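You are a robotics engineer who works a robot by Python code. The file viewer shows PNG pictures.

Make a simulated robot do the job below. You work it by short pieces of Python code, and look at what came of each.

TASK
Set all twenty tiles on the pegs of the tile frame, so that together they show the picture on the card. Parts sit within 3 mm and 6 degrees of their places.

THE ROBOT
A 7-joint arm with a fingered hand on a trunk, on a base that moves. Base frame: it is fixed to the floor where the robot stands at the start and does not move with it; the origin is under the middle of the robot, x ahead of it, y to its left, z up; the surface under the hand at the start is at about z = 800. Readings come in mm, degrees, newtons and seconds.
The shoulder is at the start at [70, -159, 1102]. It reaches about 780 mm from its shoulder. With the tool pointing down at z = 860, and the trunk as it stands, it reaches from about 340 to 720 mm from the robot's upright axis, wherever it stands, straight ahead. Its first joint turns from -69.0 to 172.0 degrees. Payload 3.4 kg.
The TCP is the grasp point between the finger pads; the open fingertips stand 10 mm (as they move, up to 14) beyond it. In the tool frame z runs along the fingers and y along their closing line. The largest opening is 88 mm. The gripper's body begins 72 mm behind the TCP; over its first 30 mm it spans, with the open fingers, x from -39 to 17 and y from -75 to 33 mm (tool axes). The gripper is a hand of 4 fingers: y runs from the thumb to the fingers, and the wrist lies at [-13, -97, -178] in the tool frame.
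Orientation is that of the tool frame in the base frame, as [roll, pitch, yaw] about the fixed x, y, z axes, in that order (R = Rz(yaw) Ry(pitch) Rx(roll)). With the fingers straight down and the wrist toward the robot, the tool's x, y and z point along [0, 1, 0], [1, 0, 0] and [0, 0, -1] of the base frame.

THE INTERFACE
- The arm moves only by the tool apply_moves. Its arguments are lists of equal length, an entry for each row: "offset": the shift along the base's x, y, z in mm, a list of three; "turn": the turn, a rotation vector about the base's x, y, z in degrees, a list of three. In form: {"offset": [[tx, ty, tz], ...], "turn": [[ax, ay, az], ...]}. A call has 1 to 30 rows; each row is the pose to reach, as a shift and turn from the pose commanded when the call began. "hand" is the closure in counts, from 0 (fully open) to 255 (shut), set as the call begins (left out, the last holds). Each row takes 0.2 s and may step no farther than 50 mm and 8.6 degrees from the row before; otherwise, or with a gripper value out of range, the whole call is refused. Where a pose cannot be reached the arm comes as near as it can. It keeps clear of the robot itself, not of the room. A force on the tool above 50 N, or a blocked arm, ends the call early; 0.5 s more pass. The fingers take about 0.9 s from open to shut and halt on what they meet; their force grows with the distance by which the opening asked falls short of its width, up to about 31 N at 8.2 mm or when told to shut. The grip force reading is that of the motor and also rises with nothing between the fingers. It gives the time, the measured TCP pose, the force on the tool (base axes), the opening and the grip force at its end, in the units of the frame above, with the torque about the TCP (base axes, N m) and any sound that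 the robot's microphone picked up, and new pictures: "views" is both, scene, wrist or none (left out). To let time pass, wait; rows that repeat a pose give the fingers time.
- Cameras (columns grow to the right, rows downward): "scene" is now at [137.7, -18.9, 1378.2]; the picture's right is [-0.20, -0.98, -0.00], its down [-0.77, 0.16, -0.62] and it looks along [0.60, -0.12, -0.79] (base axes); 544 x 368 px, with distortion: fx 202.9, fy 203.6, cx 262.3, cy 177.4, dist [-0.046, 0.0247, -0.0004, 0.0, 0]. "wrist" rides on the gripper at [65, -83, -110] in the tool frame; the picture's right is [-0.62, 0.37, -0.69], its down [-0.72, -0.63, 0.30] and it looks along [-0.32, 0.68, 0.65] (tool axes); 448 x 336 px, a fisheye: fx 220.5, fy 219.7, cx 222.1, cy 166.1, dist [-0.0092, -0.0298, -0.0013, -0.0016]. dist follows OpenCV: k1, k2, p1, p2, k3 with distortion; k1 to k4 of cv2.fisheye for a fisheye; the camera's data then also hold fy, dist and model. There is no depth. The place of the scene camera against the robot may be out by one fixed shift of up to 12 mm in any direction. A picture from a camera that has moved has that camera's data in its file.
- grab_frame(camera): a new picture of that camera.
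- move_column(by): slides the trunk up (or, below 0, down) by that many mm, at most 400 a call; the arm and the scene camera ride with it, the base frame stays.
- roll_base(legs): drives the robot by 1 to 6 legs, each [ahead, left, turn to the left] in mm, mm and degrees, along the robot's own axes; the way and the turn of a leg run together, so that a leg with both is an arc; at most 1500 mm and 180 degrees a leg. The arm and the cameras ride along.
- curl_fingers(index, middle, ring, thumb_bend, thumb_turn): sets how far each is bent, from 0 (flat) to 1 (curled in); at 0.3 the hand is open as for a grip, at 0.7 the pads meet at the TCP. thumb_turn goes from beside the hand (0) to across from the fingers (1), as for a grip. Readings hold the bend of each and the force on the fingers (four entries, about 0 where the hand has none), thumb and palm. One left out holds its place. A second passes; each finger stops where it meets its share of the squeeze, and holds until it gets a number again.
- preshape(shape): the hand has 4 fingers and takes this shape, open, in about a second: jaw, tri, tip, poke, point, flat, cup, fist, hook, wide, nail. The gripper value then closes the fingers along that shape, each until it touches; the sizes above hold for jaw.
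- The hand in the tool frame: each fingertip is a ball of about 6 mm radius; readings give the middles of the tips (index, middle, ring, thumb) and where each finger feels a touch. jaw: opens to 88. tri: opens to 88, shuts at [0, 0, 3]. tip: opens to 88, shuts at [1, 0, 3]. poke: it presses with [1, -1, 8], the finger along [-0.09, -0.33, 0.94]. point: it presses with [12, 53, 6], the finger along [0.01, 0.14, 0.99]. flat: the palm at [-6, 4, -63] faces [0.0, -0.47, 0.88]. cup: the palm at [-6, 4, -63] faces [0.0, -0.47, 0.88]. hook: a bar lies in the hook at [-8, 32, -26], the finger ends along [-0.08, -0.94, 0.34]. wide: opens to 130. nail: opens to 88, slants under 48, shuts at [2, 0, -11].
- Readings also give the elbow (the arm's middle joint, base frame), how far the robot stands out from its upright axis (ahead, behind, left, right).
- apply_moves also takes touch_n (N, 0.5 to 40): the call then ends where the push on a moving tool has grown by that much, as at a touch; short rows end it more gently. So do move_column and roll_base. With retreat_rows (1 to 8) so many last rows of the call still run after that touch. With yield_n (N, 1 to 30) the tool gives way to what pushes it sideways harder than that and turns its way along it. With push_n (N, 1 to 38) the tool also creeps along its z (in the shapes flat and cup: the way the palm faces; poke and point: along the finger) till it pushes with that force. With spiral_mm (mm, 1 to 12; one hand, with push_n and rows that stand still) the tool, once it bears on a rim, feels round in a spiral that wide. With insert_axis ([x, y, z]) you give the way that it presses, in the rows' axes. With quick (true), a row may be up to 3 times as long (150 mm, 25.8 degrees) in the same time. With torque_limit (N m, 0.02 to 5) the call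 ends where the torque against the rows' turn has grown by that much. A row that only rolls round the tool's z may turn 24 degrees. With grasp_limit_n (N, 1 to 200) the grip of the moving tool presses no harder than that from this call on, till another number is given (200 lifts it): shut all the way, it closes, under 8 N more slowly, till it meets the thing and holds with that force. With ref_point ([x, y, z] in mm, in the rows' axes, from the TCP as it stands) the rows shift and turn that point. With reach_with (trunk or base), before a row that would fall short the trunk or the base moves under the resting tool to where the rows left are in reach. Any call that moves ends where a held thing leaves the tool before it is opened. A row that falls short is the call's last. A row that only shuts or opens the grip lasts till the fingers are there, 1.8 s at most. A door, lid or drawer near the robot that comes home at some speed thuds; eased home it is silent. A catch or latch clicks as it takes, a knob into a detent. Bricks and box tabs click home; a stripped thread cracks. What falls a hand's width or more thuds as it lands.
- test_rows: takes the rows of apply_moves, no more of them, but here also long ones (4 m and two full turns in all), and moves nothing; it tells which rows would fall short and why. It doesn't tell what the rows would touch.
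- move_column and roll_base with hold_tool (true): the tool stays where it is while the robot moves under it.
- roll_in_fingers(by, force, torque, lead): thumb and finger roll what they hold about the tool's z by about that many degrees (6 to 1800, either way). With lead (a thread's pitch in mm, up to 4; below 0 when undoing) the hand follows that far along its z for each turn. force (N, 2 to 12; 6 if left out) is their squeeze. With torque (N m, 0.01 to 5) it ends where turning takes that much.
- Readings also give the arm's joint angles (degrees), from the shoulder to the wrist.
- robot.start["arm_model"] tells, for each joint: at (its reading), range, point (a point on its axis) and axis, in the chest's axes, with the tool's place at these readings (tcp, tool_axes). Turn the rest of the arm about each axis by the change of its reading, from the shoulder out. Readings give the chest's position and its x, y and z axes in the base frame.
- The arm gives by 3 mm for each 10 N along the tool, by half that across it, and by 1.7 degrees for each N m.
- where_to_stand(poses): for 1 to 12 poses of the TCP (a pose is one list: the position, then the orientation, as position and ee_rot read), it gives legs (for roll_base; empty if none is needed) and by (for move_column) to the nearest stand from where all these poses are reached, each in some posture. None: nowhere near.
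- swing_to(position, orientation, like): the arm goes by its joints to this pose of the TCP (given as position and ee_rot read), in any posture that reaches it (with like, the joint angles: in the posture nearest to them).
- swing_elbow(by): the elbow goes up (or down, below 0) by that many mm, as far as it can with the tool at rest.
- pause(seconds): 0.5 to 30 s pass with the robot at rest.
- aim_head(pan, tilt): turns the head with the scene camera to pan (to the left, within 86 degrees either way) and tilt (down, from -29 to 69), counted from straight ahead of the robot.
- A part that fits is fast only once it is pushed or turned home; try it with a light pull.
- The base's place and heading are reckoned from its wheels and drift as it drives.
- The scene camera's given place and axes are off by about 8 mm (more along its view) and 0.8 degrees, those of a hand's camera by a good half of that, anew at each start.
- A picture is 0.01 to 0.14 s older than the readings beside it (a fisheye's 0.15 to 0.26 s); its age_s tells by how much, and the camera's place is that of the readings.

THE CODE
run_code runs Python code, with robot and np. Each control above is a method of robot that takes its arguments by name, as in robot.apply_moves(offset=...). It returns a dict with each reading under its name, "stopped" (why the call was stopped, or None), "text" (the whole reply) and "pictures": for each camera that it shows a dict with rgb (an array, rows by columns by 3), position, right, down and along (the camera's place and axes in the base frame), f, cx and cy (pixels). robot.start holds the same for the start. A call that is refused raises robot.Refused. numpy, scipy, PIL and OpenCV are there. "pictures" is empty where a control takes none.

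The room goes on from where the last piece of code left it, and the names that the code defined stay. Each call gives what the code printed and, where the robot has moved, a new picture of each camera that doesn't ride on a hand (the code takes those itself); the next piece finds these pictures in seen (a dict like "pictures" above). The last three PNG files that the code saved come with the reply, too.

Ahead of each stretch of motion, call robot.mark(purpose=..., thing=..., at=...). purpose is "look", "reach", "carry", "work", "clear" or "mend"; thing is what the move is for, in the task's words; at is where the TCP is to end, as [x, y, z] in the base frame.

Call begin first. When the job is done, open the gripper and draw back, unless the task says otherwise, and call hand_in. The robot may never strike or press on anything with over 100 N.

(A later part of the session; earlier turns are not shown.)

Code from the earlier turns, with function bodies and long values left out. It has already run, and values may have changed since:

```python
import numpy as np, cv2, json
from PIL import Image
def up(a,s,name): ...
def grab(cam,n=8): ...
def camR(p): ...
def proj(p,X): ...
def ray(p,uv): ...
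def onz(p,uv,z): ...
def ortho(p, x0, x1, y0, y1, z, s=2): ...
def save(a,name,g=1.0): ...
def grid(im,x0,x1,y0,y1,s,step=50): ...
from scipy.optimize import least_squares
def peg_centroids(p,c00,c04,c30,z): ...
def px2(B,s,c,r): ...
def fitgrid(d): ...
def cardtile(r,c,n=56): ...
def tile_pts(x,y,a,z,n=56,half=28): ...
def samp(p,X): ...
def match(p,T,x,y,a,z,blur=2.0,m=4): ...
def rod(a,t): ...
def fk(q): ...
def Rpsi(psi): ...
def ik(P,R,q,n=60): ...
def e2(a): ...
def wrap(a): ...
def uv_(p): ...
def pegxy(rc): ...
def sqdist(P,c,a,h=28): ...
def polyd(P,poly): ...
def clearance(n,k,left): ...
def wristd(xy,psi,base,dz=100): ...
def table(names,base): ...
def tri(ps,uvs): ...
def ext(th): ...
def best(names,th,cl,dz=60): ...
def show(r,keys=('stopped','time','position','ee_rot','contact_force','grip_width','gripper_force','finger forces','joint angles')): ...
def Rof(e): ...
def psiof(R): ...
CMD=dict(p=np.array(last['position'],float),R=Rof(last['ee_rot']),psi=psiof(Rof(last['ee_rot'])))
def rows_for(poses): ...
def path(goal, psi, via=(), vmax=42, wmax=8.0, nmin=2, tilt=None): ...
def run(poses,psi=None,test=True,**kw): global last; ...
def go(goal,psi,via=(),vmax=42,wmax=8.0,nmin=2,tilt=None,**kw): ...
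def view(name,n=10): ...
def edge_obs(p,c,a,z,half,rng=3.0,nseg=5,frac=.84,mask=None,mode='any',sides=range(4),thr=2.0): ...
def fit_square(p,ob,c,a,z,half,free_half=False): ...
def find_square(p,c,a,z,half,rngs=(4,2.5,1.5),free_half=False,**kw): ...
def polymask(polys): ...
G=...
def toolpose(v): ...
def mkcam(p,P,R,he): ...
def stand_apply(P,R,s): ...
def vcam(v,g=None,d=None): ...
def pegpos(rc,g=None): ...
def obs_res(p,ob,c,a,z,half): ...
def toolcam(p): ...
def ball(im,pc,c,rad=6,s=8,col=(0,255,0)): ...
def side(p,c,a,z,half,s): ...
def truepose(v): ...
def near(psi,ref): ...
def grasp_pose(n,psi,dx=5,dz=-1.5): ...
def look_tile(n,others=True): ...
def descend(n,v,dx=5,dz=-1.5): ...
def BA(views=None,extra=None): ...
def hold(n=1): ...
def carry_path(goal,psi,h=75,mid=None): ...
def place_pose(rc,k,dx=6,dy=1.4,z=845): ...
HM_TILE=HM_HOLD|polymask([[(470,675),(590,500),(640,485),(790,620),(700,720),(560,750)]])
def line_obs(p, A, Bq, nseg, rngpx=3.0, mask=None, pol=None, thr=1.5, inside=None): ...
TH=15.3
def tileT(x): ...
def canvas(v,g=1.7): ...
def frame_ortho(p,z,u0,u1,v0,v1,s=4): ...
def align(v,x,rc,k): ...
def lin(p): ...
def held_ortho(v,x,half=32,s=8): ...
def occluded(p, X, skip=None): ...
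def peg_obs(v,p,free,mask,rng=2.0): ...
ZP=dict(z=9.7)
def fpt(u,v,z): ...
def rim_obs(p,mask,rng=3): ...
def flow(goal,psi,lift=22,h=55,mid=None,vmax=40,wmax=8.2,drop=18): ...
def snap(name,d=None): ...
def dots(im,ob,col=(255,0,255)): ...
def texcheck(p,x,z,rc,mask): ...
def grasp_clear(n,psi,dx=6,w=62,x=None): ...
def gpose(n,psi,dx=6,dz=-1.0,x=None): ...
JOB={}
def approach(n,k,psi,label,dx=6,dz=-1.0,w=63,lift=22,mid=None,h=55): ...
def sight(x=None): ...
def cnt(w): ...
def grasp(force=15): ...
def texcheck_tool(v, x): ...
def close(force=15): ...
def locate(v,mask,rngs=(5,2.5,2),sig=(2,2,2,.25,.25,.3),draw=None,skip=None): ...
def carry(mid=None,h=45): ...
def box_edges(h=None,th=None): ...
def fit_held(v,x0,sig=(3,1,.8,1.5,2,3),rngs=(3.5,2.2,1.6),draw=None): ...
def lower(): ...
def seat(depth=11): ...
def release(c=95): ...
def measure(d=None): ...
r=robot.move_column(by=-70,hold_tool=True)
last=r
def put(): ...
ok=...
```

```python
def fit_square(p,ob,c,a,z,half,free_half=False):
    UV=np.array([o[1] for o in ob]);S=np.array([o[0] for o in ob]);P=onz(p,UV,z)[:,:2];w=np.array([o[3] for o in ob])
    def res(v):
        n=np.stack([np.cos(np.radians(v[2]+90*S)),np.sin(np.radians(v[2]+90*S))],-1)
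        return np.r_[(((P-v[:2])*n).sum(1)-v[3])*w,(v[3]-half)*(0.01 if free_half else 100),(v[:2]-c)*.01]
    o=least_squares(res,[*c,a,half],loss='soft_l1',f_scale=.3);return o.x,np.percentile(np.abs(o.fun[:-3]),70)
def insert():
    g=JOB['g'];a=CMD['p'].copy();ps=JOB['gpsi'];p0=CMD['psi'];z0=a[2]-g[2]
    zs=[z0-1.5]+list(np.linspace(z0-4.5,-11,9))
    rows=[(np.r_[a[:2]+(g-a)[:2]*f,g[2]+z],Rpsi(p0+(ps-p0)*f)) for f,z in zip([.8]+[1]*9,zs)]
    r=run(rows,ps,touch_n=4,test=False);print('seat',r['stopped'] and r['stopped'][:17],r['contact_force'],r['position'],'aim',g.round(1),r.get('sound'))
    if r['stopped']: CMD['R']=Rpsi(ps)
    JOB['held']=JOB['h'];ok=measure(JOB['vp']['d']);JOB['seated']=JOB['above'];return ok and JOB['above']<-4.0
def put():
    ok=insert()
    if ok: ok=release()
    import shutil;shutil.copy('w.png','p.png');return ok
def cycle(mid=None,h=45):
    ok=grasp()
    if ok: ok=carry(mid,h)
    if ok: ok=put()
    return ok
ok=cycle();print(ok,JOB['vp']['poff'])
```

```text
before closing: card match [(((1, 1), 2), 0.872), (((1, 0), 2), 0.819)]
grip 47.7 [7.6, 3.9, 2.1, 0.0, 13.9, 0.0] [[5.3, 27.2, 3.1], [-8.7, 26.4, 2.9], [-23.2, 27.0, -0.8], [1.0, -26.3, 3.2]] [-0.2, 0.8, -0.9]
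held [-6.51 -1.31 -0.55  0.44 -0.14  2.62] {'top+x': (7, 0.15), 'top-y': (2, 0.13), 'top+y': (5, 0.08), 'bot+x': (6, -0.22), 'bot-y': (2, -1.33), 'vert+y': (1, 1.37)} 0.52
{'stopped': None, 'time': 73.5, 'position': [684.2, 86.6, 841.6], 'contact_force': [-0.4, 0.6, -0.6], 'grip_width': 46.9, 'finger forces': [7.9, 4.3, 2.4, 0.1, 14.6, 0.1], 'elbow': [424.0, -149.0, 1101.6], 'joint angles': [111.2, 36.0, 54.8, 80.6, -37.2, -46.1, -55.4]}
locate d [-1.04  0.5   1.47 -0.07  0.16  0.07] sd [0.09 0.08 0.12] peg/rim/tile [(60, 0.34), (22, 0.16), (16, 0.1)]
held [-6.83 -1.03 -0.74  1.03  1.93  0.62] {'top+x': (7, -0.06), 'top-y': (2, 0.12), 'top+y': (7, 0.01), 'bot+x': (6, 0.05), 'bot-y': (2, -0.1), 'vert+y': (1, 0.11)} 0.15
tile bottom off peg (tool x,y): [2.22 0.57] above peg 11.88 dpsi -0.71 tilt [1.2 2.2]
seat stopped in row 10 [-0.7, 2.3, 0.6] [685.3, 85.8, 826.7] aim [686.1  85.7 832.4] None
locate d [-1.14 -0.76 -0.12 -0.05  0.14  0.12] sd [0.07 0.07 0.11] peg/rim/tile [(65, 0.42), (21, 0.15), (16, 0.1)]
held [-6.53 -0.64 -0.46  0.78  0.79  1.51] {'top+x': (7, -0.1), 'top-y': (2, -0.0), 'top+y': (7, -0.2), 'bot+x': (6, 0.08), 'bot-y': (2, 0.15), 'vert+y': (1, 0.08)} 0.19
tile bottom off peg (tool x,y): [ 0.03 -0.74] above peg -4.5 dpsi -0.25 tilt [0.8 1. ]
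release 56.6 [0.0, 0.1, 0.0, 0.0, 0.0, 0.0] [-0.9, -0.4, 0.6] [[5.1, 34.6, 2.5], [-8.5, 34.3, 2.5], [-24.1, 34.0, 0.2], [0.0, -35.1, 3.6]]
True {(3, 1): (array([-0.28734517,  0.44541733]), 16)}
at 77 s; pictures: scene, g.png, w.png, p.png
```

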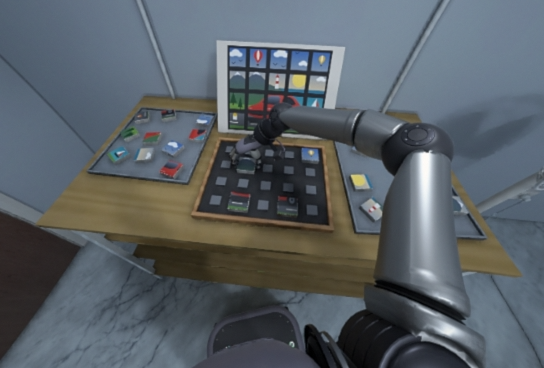

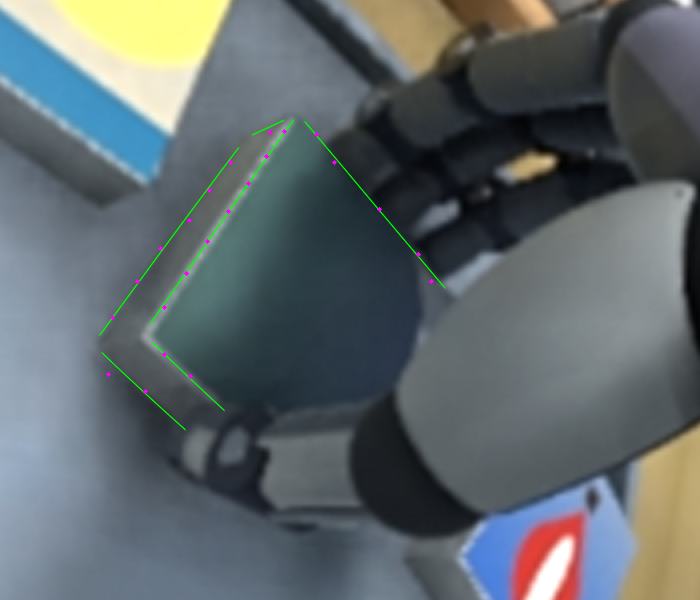

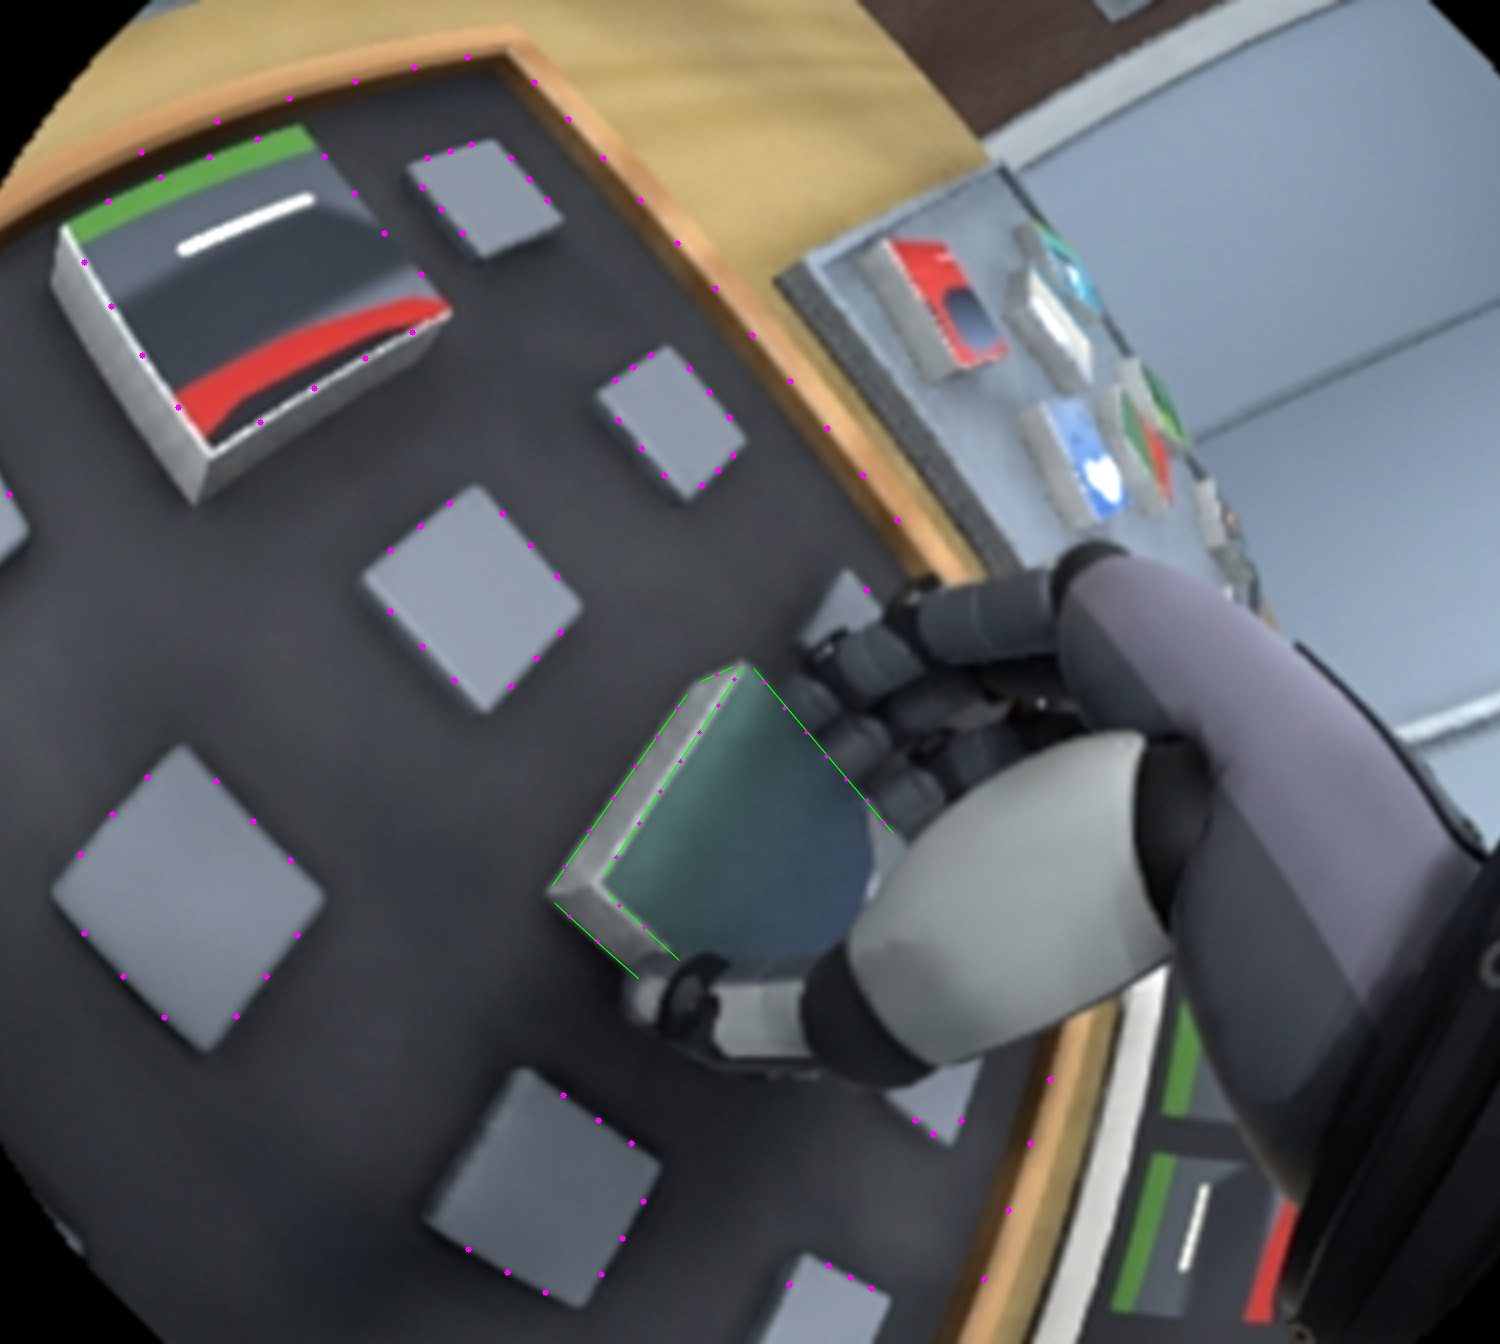

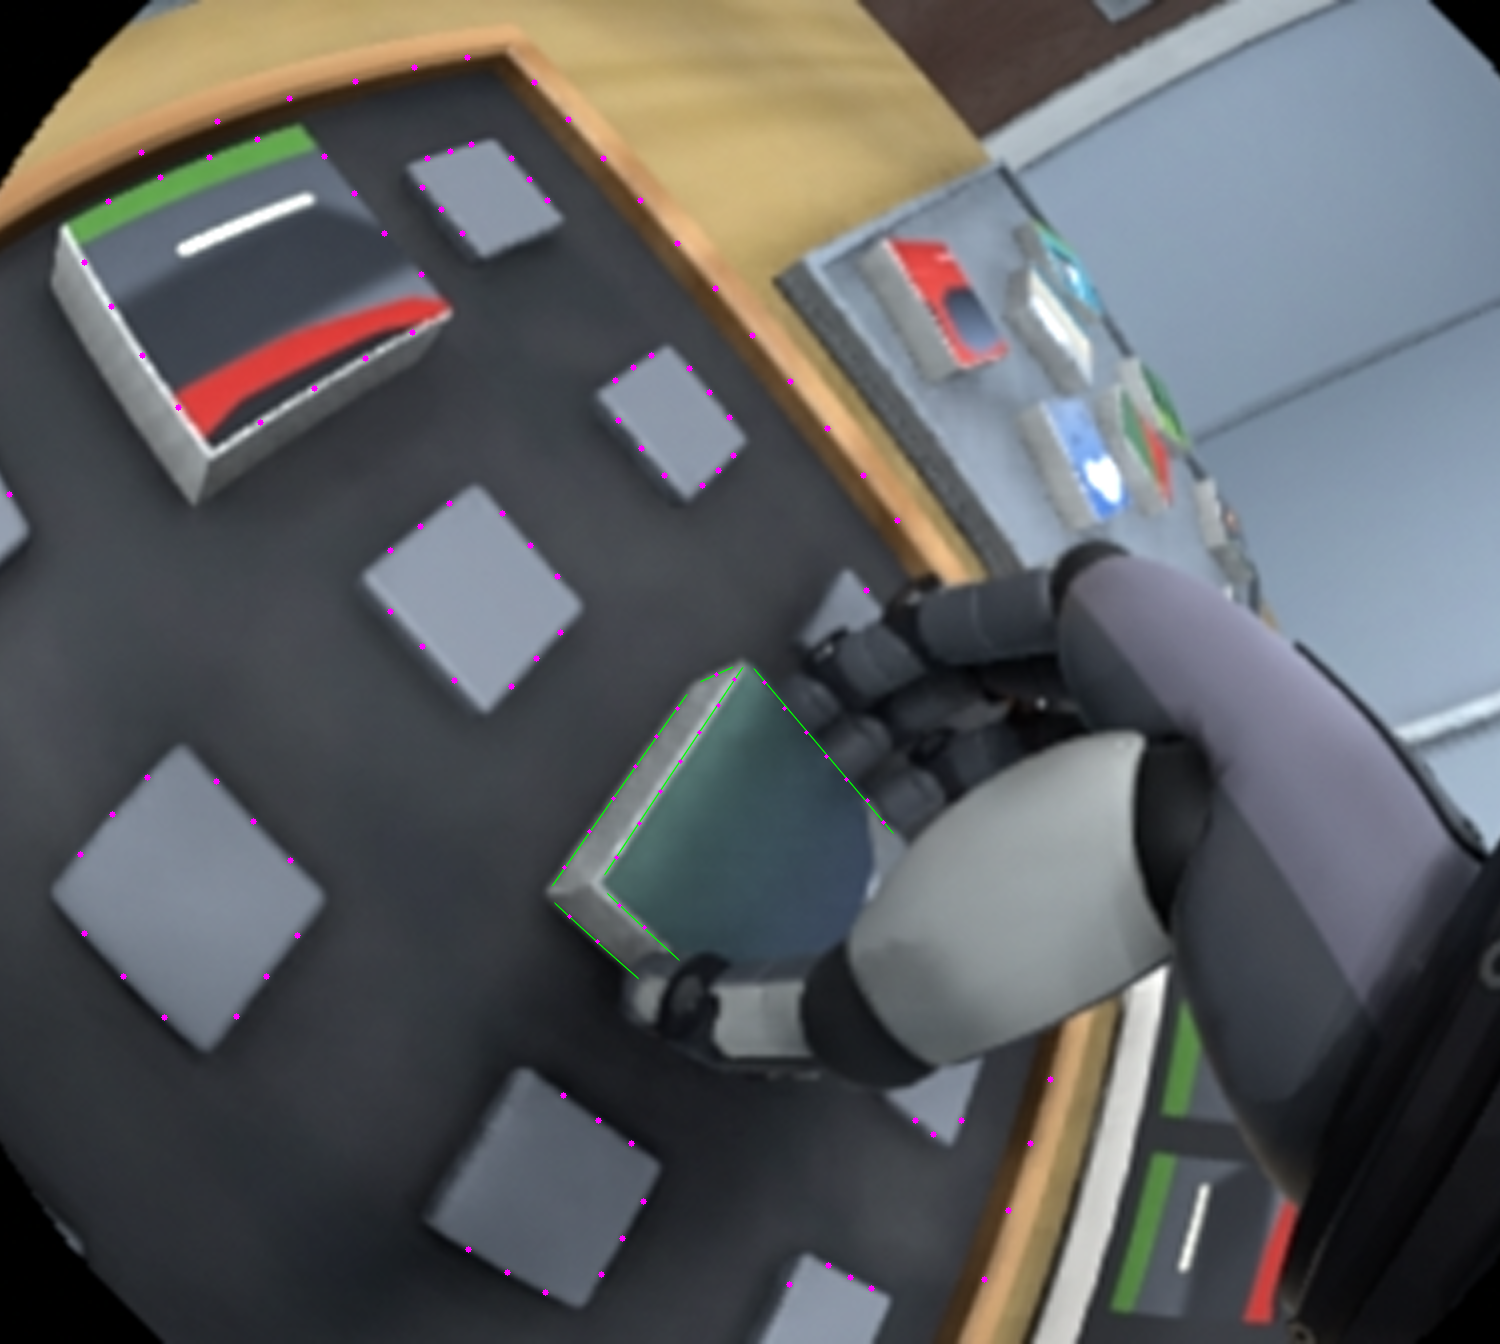

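```python
import os,shutil
def put():
    ok=insert()
    if ok: ok=release()
    return ok
def mini(name,keep):
    # one small sheet of the steps' pictures
    ims=[cv2.resize(np.array(Image.open(k)),None,fx=620/Image.open(k).size[1],fy=620/Image.open(k).size[1],interpolation=cv2.INTER_AREA) for k in keep]
    for k in keep: os.remove(k)
    save(np.hstack(ims),name)
def whole(*a,cmid=None,ch=45,**kw):
    ok=approach(*a,**kw);shutil.move('w.png','h.png');keep=['h.png']
    if ok:
        c=grasp_clear(JOB['n'],gpose(JOB['n'],CMD['psi'],x=JOB['x'])[1],JOB['dx'],JOB['w'],JOB['x']);print('clearance now',c)
        ok=c[0][0]>3 and c[1].min()>2
    if ok: ok=cycle(cmid,ch)
    if os.path.exists('w.png'): keep.append('w.png')
    if os.path.exists('g.png'): os.remove('g.png')
    mini('sheet.png',keep);print('DONE' if ok else 'HALTED',JOB.get('vp',{}).get('poff'));return ok
ok=whole('mountB',1,-18,'tile with the low mountain',h=35,mid=[600,-200],cmid=[600,-200])
```

```text
clearance ((42.6, 'milestone'), array([37.6, 23.6,  9.6, 38.3]))
{'stopped': None, 'time': 81.6, 'position': [427.6, -467.2, 854.4], 'contact_force': [0.9, 0.0, -0.7], 'elbow': [136.3, -258.8, 923.2], 'joint angles': [145.5, 120.8, 69.2, 83.8, -108.4, -79.3, -19.5]}
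mountB was [ 428. -473. -108.] now [ 430.  -475.3 -107.4] rms 0.21 [2 6 6 2] card match [(((1, 0), 0), 0.959), (((1, 1), 0), 0.897)]
clearance now ((41.0, 'milestone'), array([36.2, 22.2,  8.3, 36.2]))
before closing: card match [(((1, 0), 0), 0.947), (((1, 1), 0), 0.87)]
grip 48.3 [7.7, 4.7, 1.8, 0.0, 14.3, 0.0] [[5.0, 26.7, 3.8], [-9.0, 25.8, 2.4], [-23.3, 24.7, 0.8], [0.7, -28.2, 2.6]] [-0.1, 0.6, -0.3]
held [-5.84 -1.74 -2.08  0.24 -0.67  2.57] {'top+x': (7, 0.19), 'top-y': (2, 0.23), 'top+y': (7, 0.06), 'bot+x': (6, -0.66), 'bot-y': (2, -1.0), 'vert+y': (1, 0.64)} 0.52
{'stopped': None, 'time': 90.1, 'position': [706.8, 152.2, 843.0], 'contact_force': [-0.5, 0.2, 0.2], 'grip_width': 46.0, 'finger forces': [8.2, 4.4, 1.5, 0.0, 14.2, 0.1], 'elbow': [450.3, -102.7, 1080.8], 'joint angles': [103.1, 26.1, 65.0, 70.6, -44.9, -48.0, -48.3]}
locate d [-0.8  -0.74 -0.9  -0.05  0.29  0.06] sd [0.1  0.12 0.16] peg/rim/tile [(33, 0.3), (15, 0.1), (19, 0.12)]
held [-5.87 -1.93 -2.43  0.22  1.63  2.4 ] {'top+x': (7, -0.05), 'top-y': (2, 0.17), 'top+y': (7, 0.04), 'bot+x': (6, 0.07), 'bot-y': (2, -0.27), 'vert+y': (1, 0.13)} 0.19
tile bottom off peg (tool x,y): [1.02 0.32] above peg 12.66 dpsi -0.15 tilt [0.4 1.7]
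seat stopped in row 10 [1.9, 3.0, 0.8] [707.3, 151.2, 824.6] aim [706.8 151.  830.1] None
locate d [-0.52 -0.53  0.15 -0.04  0.03  0.1 ] sd [0.08 0.09 0.12] peg/rim/tile [(41, 0.29), (16, 0.11), (12, 0.13)]
held [-6.14 -1.62 -2.45 -0.16  1.01  1.68] {'top+x': (7, -0.16), 'top-y': (2, -0.02), 'top+y': (7, -0.03), 'bot+x': (6, 0.16), 'bot-y': (2, 0.1), 'vert+y': (1, 0.2)} 0.24
tile bottom off peg (tool x,y): [-0.13 -0.24] above peg -4.95 dpsi -0.4 tilt [-0.   0.8]
release 57.0 [0.0, 0.0, 0.1, 0.0, 2.9, 0.1] [0.6, 2.7, 0.8] [[4.4, 34.3, 3.1], [-9.1, 32.8, 3.0], [-23.5, 32.6, 0.6], [-0.4, -33.0, 3.3]]
HALTED {(3, 1): (array([-0.27184714,  0.32083042]), 6), (1, 1): (array([ 0.91843273, -0.30016041]), 6)}
at 94 s; pictures: scene, sheet.png
```

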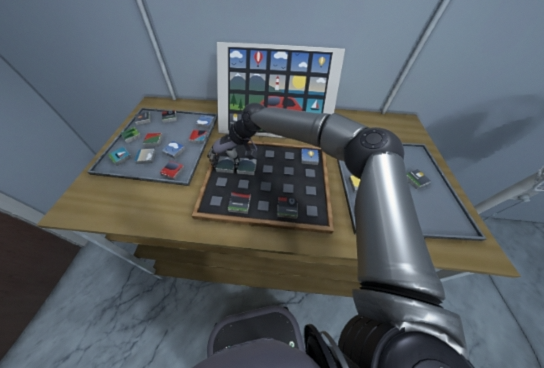

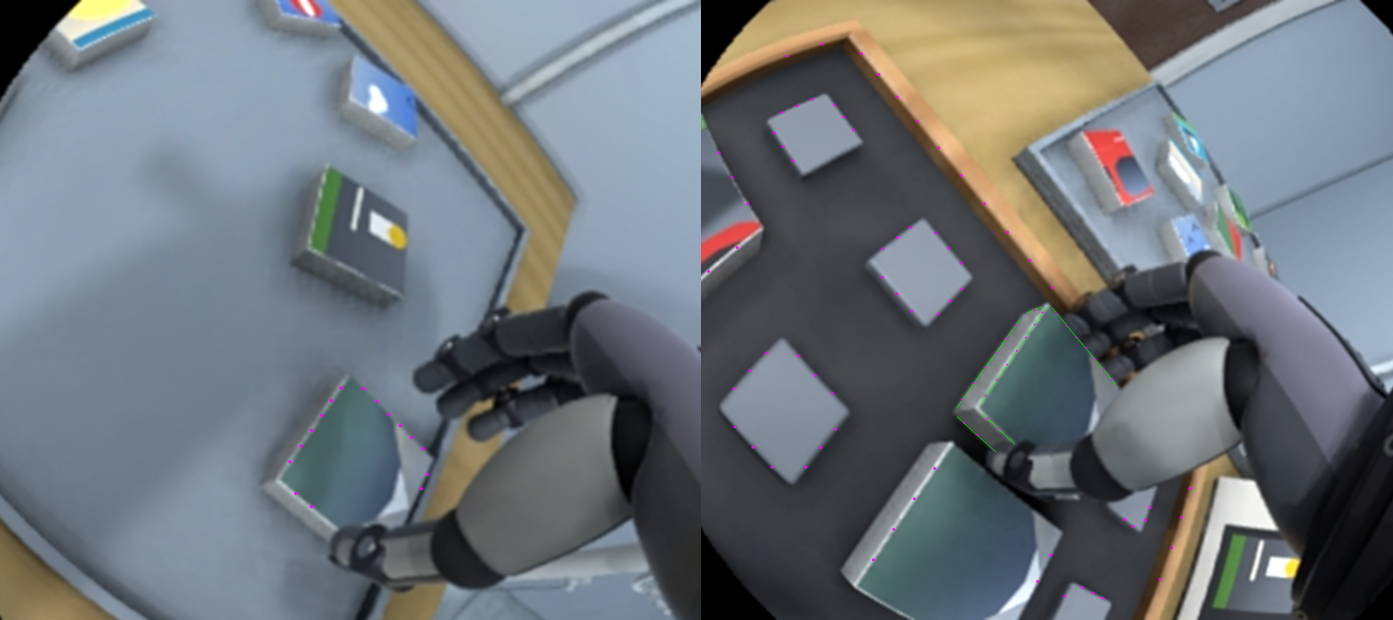

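```python
print(last['text'])
v=snap('mountB_r',JOB['vp']['d']);im=canvas(v,2.2);locate(v,HM_TILE,skip=JOB['rc'],rngs=(3,2));P,R=truepose(v)
for rc in((1,0),(1,1)): print(rc,R.T@(np.r_[pegpos(rc),G['frame'][2]+ZP['z']]-P))
h=fit_held(v,JOB['h']);print(h[0].round(2))
a=cv2.resize(np.clip(v['p']['rgb'][205:295,150:260]*2.4,0,255).astype(np.uint8),None,fx=9,fy=9,interpolation=cv2.INTER_CUBIC)
b=cv2.resize(np.clip(JOB['vp']['p']['rgb'][205:295,150:260]*2.4,0,255).astype(np.uint8),None,fx=9,fy=9,interpolation=cv2.INTER_CUBIC)
save(np.hstack([b,a]),'a.png')
```

```text
time: 94.0
position: [705.9, 150.4, 825.0]
ee_rot: [-179.8, 0.1, 164.4]
contact_force: [0.6, 2.7, 0.8]
mean force: [0.73, 2.49, 0.86]
wrist_torque: [0.0, 0.02, -0.02]
grip_width: 57.0
gripper_force: 0.0
shape: jaw
bend: [0.45, 0.45, 0.46, 0.43, 0.99]
finger forces: [0.0, 0.0, 0.1, 0.0, 2.9, 0.1]
fingertips: [[4.4, 34.3, 3.1], [-9.1, 32.8, 3.0], [-23.5, 32.6, 0.6], [-0.4, -33.0, 3.3]]
touch: [-, -, -, [0.6, -41.0, -2.6]]
joint angles: [101.4, 26.0, 64.3, 70.3, -44.8, -46.5, -49.6]
elbow: [453.8, -106.1, 1077.1]
joints allow a turn about the tool's z of: [70.0, -40.0]
trunk travel left (down, up): [-657.0, 183.0]
robot x, y, heading: [126.6, 152.8, -0.1]
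stands out: [627.0, 233.0, 238.0, 335.0]
chest position: [126.6, 152.4, 1033.8]
chest axes: [[1.0, -0.0016, -0.0011], [0.0016, 1.0, 0.0004], [0.0011, -0.0004, 1.0]]
head pan, tilt: [-11.7, 52.0]
locate d [-0.38 -0.89 -0.87 -0.04  0.07  0.11] sd [0.08 0.09 0.13] peg/rim/tile [(41, 0.29), (15, 0.06), (13, 0.12)]
(1, 0) [-5.91832086 -0.43984875 -1.64471203]
(1, 1) [ -2.73583745 -68.32531134  -1.36825876]
[-5.94 -0.53 -2.73  0.12  0.91  2.02]
at 94 s; pictures: a.png
```

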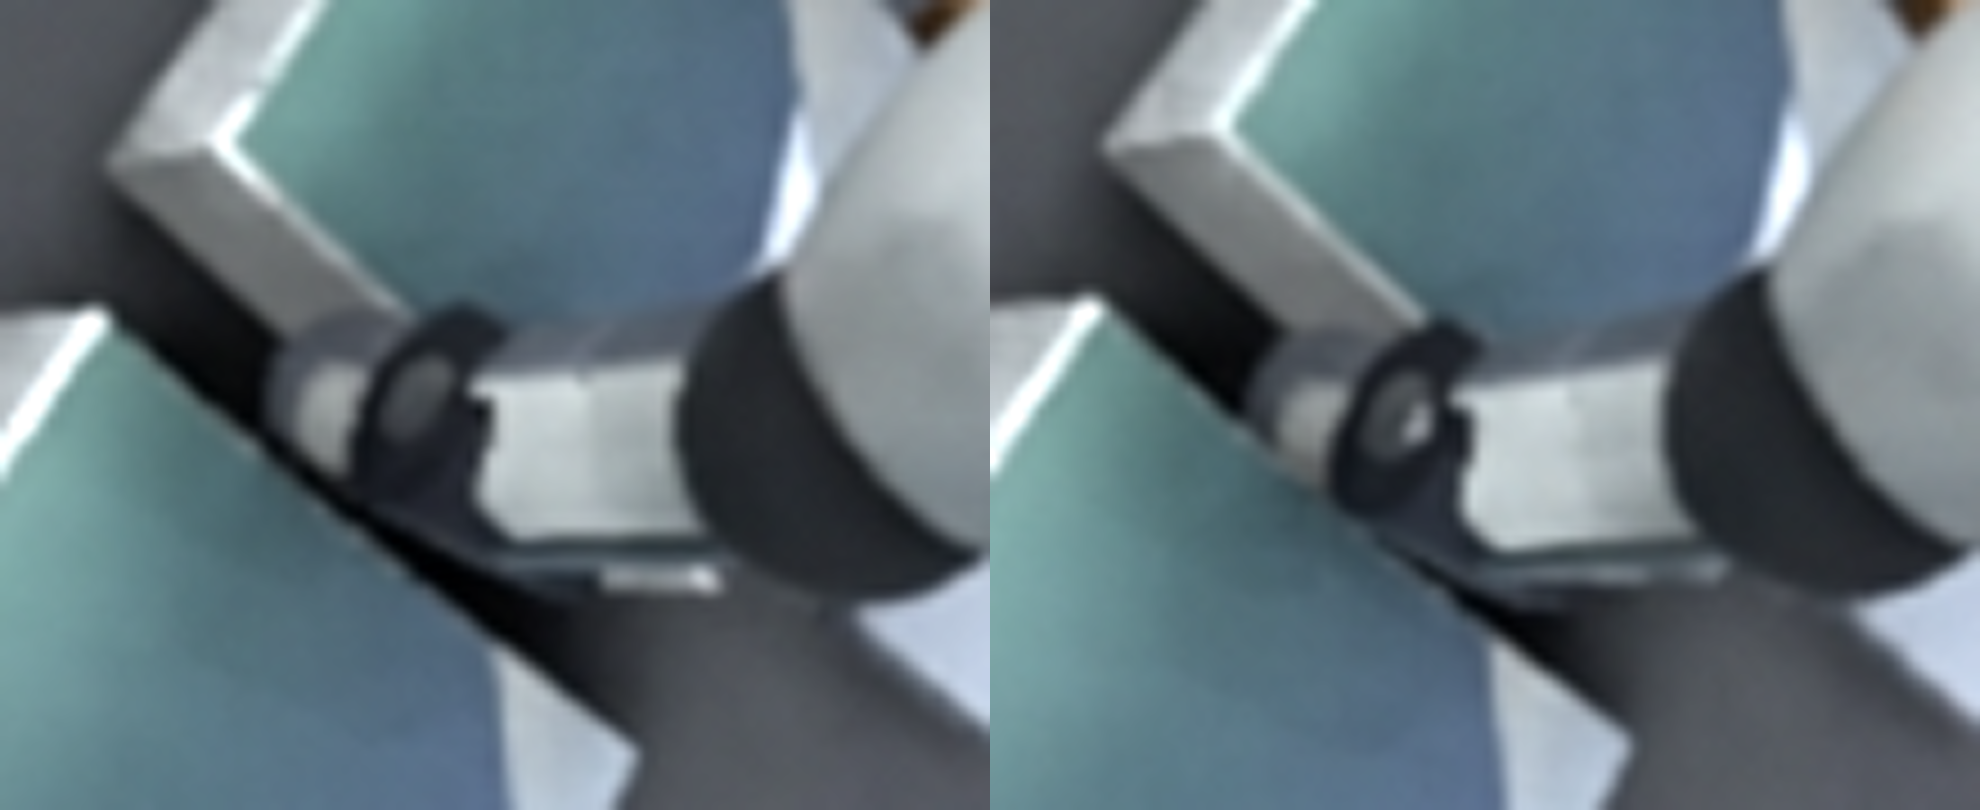

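```python
NUDGE=np.zeros(3)
_flow=flow
def flow(goal,psi,lift=22,**kw):
    global NUDGE
    if lift and np.any(NUDGE):
        a=CMD['p'].copy();first=[(a+NUDGE+[0,0,.5],CMD['R'])];CMD['p']=a+NUDGE
        try: out=_flow(goal,psi,lift=lift,**kw)
        finally: CMD['p']=a
        out=first+[(a+NUDGE+[0,0,3.5],CMD['R']),(a+NUDGE+[0,0,11],CMD['R'])]+out[1:];NUDGE=np.zeros(3);return out
    return _flow(goal,psi,lift=lift,**kw)
NUDGE=np.r_[2.0*e2(CMD['psi']),0]
ok=approach('redballoon',1,-39,'tile with the red balloon',dx=3,w=60,h=35);print(ok)
v=JOB['vh'];p=vcam(v);x=JOB['x'];Bt=(650,760,-400,-270)
ims=[]
for z in(G['tz'],813.7):
    im=grid(ortho(p,*Bt,z,7)*1.6,*Bt,7,10);ims.append(im)
save(np.hstack(ims),'a.png')
```

```text
clearance ((37.6, 'smallcloud'), array([-8.7, -2.8,  3.1, 55.7]))
{'stopped': None, 'time': 99.4, 'position': [697.7, -323.5, 855.0], 'contact_force': [-0.4, -0.8, -0.1], 'elbow': [356.6, -201.5, 1153.4], 'joint angles': [134.8, 45.2, 4.7, 72.1, -72.4, -31.9, 51.7]}
redballoon was [ 696.3 -324.3 -128.9] now [ 697.  -326.2 -130.3] rms 0.25 [2 6 6 3] card match [(((0, 1), 0), 0.962), (((0, 4), 0), 0.768)]
True
at 99 s; pictures: scene, w.png, a.png
```

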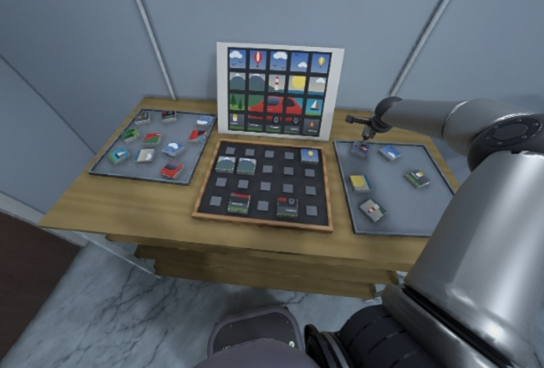

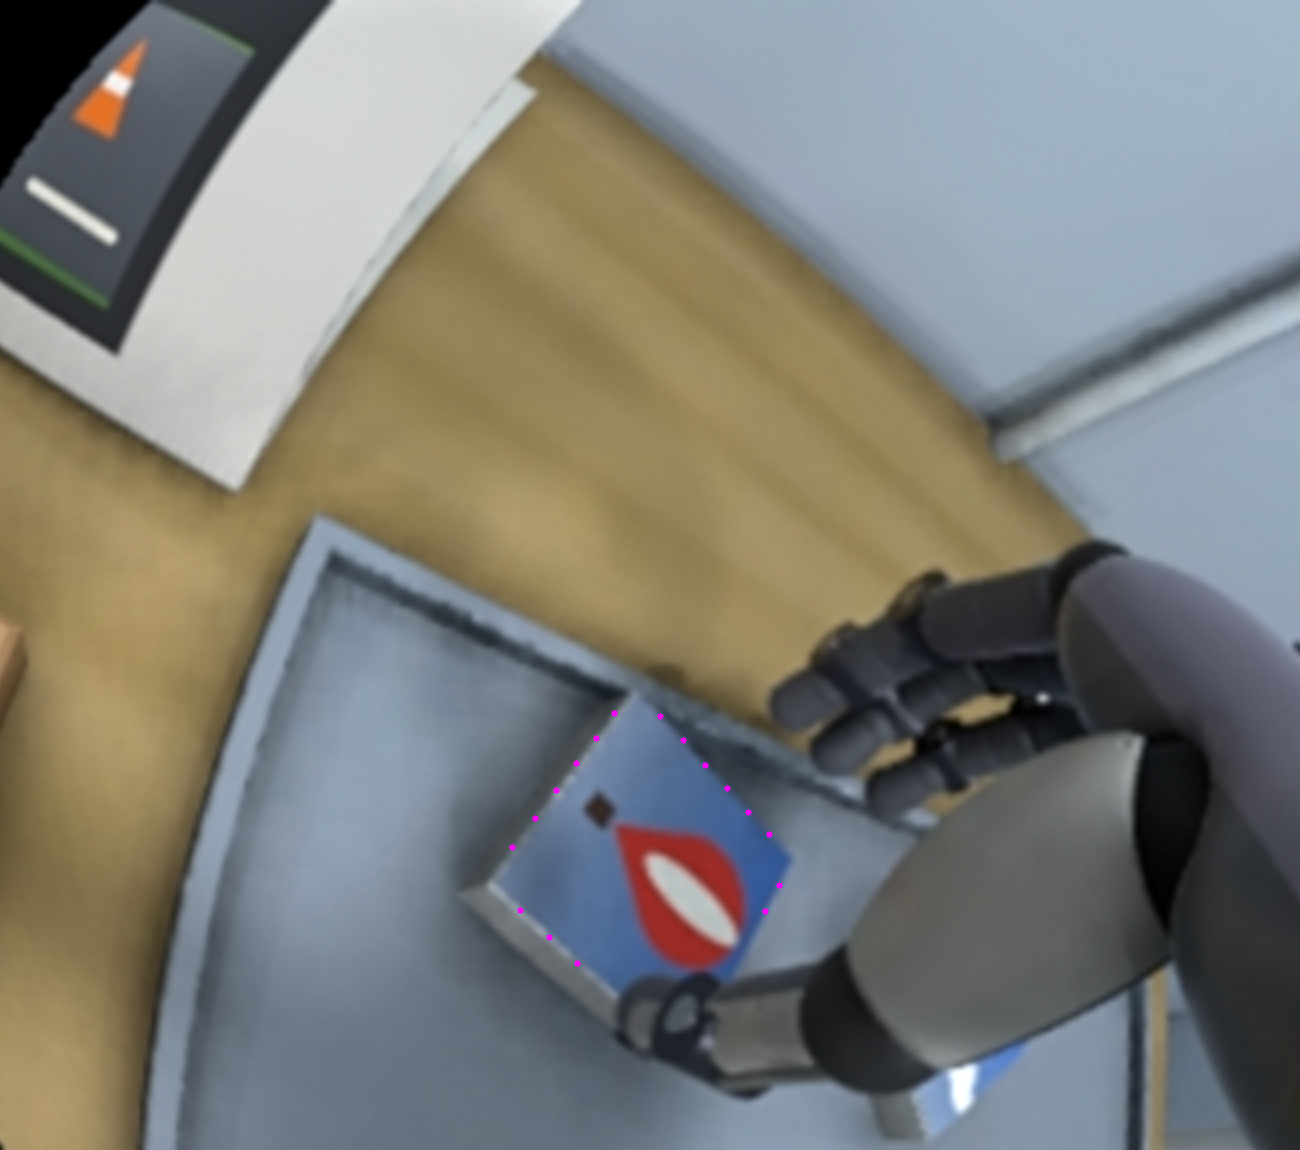

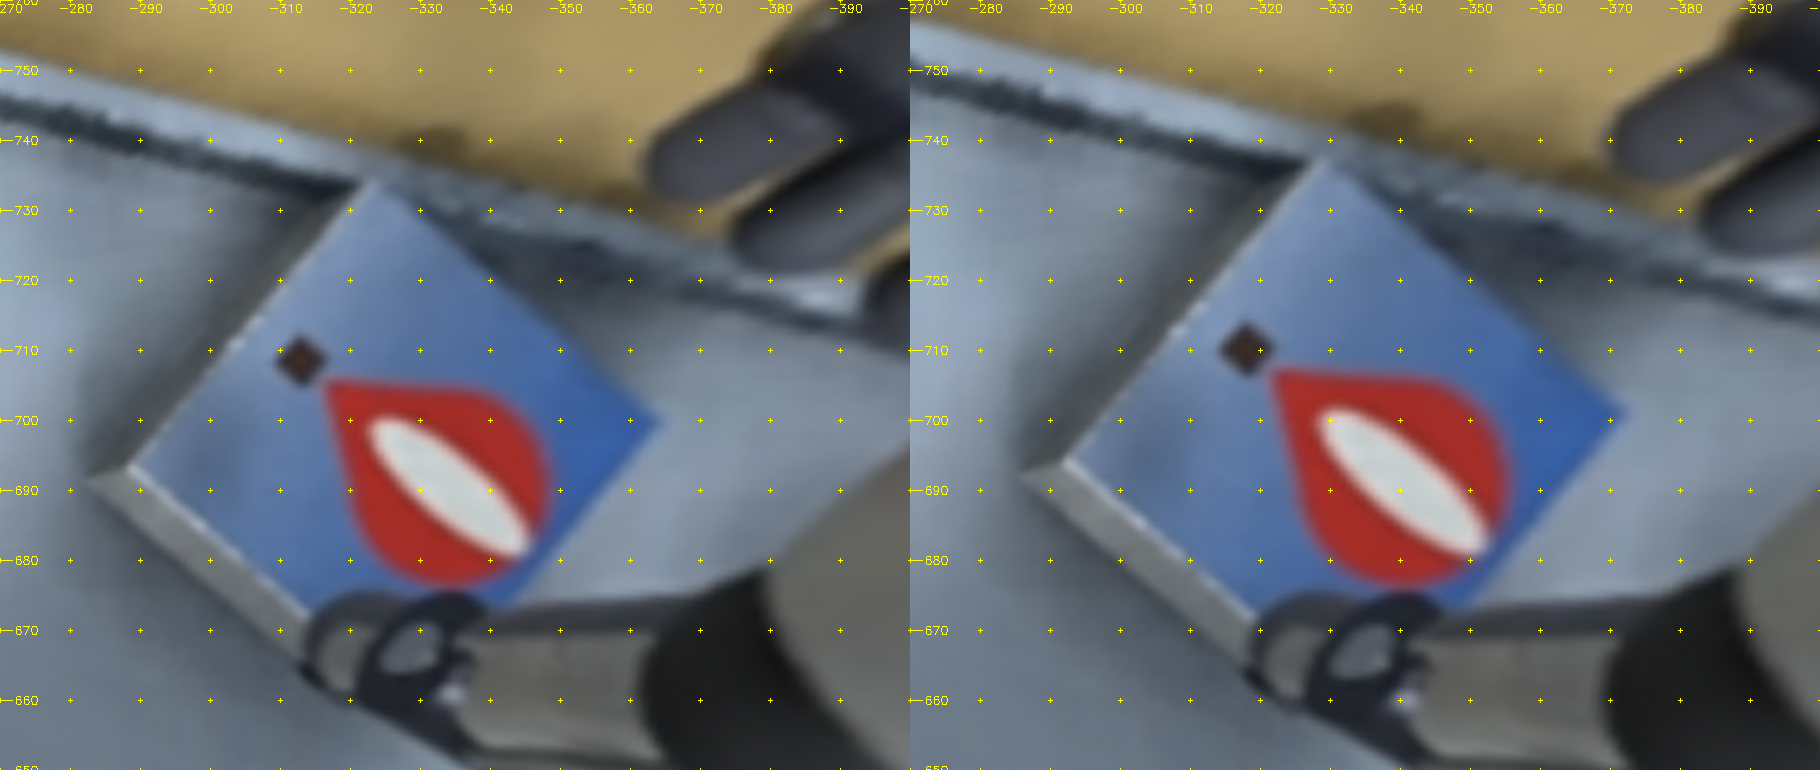

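```python
def grasp(force=15):
    n=JOB['n'];v=JOB['vh'];P,R=truepose(v);tg,psi=gpose(n,CMD['psi'],JOB['dx'],JOB['dz'],JOB['x'])
    g=CMD['p']+tg-P;ps=CMD['psi']+wrap(psi-psiof(R));a=CMD['p'].copy();p0=CMD['psi']
    pull=JOB.get('pull',0);g0=g+[0,0,4.5 if pull else 0];rows=[]
    for f in np.linspace(0,1,8)[1:]:
        e=min(1,f/.4);rows.append((np.r_[a[:2]+(g0-a)[:2]*e,a[2]+(g0-a)[2]*f],Rpsi(p0+(ps-p0)*e)))
    if pull: rows+=[(g+np.r_[-pull*f*e2(ps),z],Rpsi(ps)) for f,z in((.35,4.3),(.7,3.8),(1,2.2),(1,0))]
    r=run(rows,ps,touch_n=4,hand=cnt(JOB['w']))
    if r['stopped']: print('STOPPED',r['text']);return False
    vg=snap(n+'_g');JOB['vg']=vg
    x0=np.array([-JOB['dx'],-1+(np.sign(pull)*2),JOB['dz'],0,0,0.]);im=canvas(vg)
    tc,own=texcheck_tool(vg,x0);print('before closing: card match',tc,round(float(own),2))
    if own<.45: save(im[350:,200:1500],'w.png');print('TILE NOT THERE?');return False
    return close(force)
def close(force=15):
    r=run(hold(1),hand=255,grasp_limit_n=force,test=False)
    print('grip',r['grip_width'],r['finger forces'],r.get('touch'),r['contact_force'])
    try: T=np.array(r['touch'],float);y0=(T[:3,1].mean()+T[3,1])/2
    except Exception: print('not all fingers touch');return False
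    vc=snap(JOB['n']+'_c');im=canvas(vc);h=fit_held(vc,[-JOB['dx'],y0-.3,JOB['dz'],0,0,1],sig=(3,.8,1.5,.7,.7,2),draw=im);print('held',h[0].round(2),h[2],h[3].round(2))
    JOB['held']=h[0];save(im[550:1150,550:1250],'g.png');return 44<r['grip_width']<53 and h[3]<.9
JOB['pull']=8
ok=grasp()
if ok: ok=carry()
print(ok)
```

```text
before closing: card match [(((0, 1), 0), 0.962), (((0, 4), 0), 0.767)] 0.96
grip 48.8 [7.7, 3.0, 2.7, 0.0, 13.4, 0.0] [[4.8, 25.9, 3.0], [-8.9, 25.5, 3.3], [-23.6, 24.6, 0.4], [0.7, -28.0, 3.5]] [-1.0, 0.1, -0.3]
held [-2.63 -2.21 -0.01 -0.51  0.46  1.21] {'top+x': (7, -0.03), 'top-y': (3, -0.14), 'top+y': (7, 0.03), 'bot+x': (6, 0.15), 'bot-y': (3, 0.49), 'vert+y': (1, 3.32)} 0.2
{'stopped': None, 'time': 107.4, 'position': [752.5, 62.9, 845.0], 'contact_force': [-0.1, -1.5, -0.3], 'grip_width': 46.2, 'finger forces': [8.2, 4.4, 2.2, 0.0, 14.9, 0.0], 'elbow': [455.7, -108.9, 1068.0], 'joint angles': [100.3, 26.6, 64.0, 51.1, -35.7, -59.8, -64.9]}
locate d [-1.12 -0.04  1.04 -0.01  0.31  0.08] sd [0.11 0.1  0.19] peg/rim/tile [(52, 0.24), (11, 0.31), (39, 0.29)]
held [-3.66 -1.36 -0.03 -0.16 -1.72  0.56] {'top+x': (7, 0.23), 'top-y': (3, -0.12), 'top+y': (7, -0.03), 'bot+x': (6, -0.14), 'bot-y': (2, 0.27), 'vert+y': (1, 0.16)} 0.25
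tile bottom off peg (tool x,y): [ 0.2  -1.09] above peg 14.06 dpsi -0.49 tilt [ 0.1 -1.6]
True
at 107 s; pictures: scene, g.png, w.png
```

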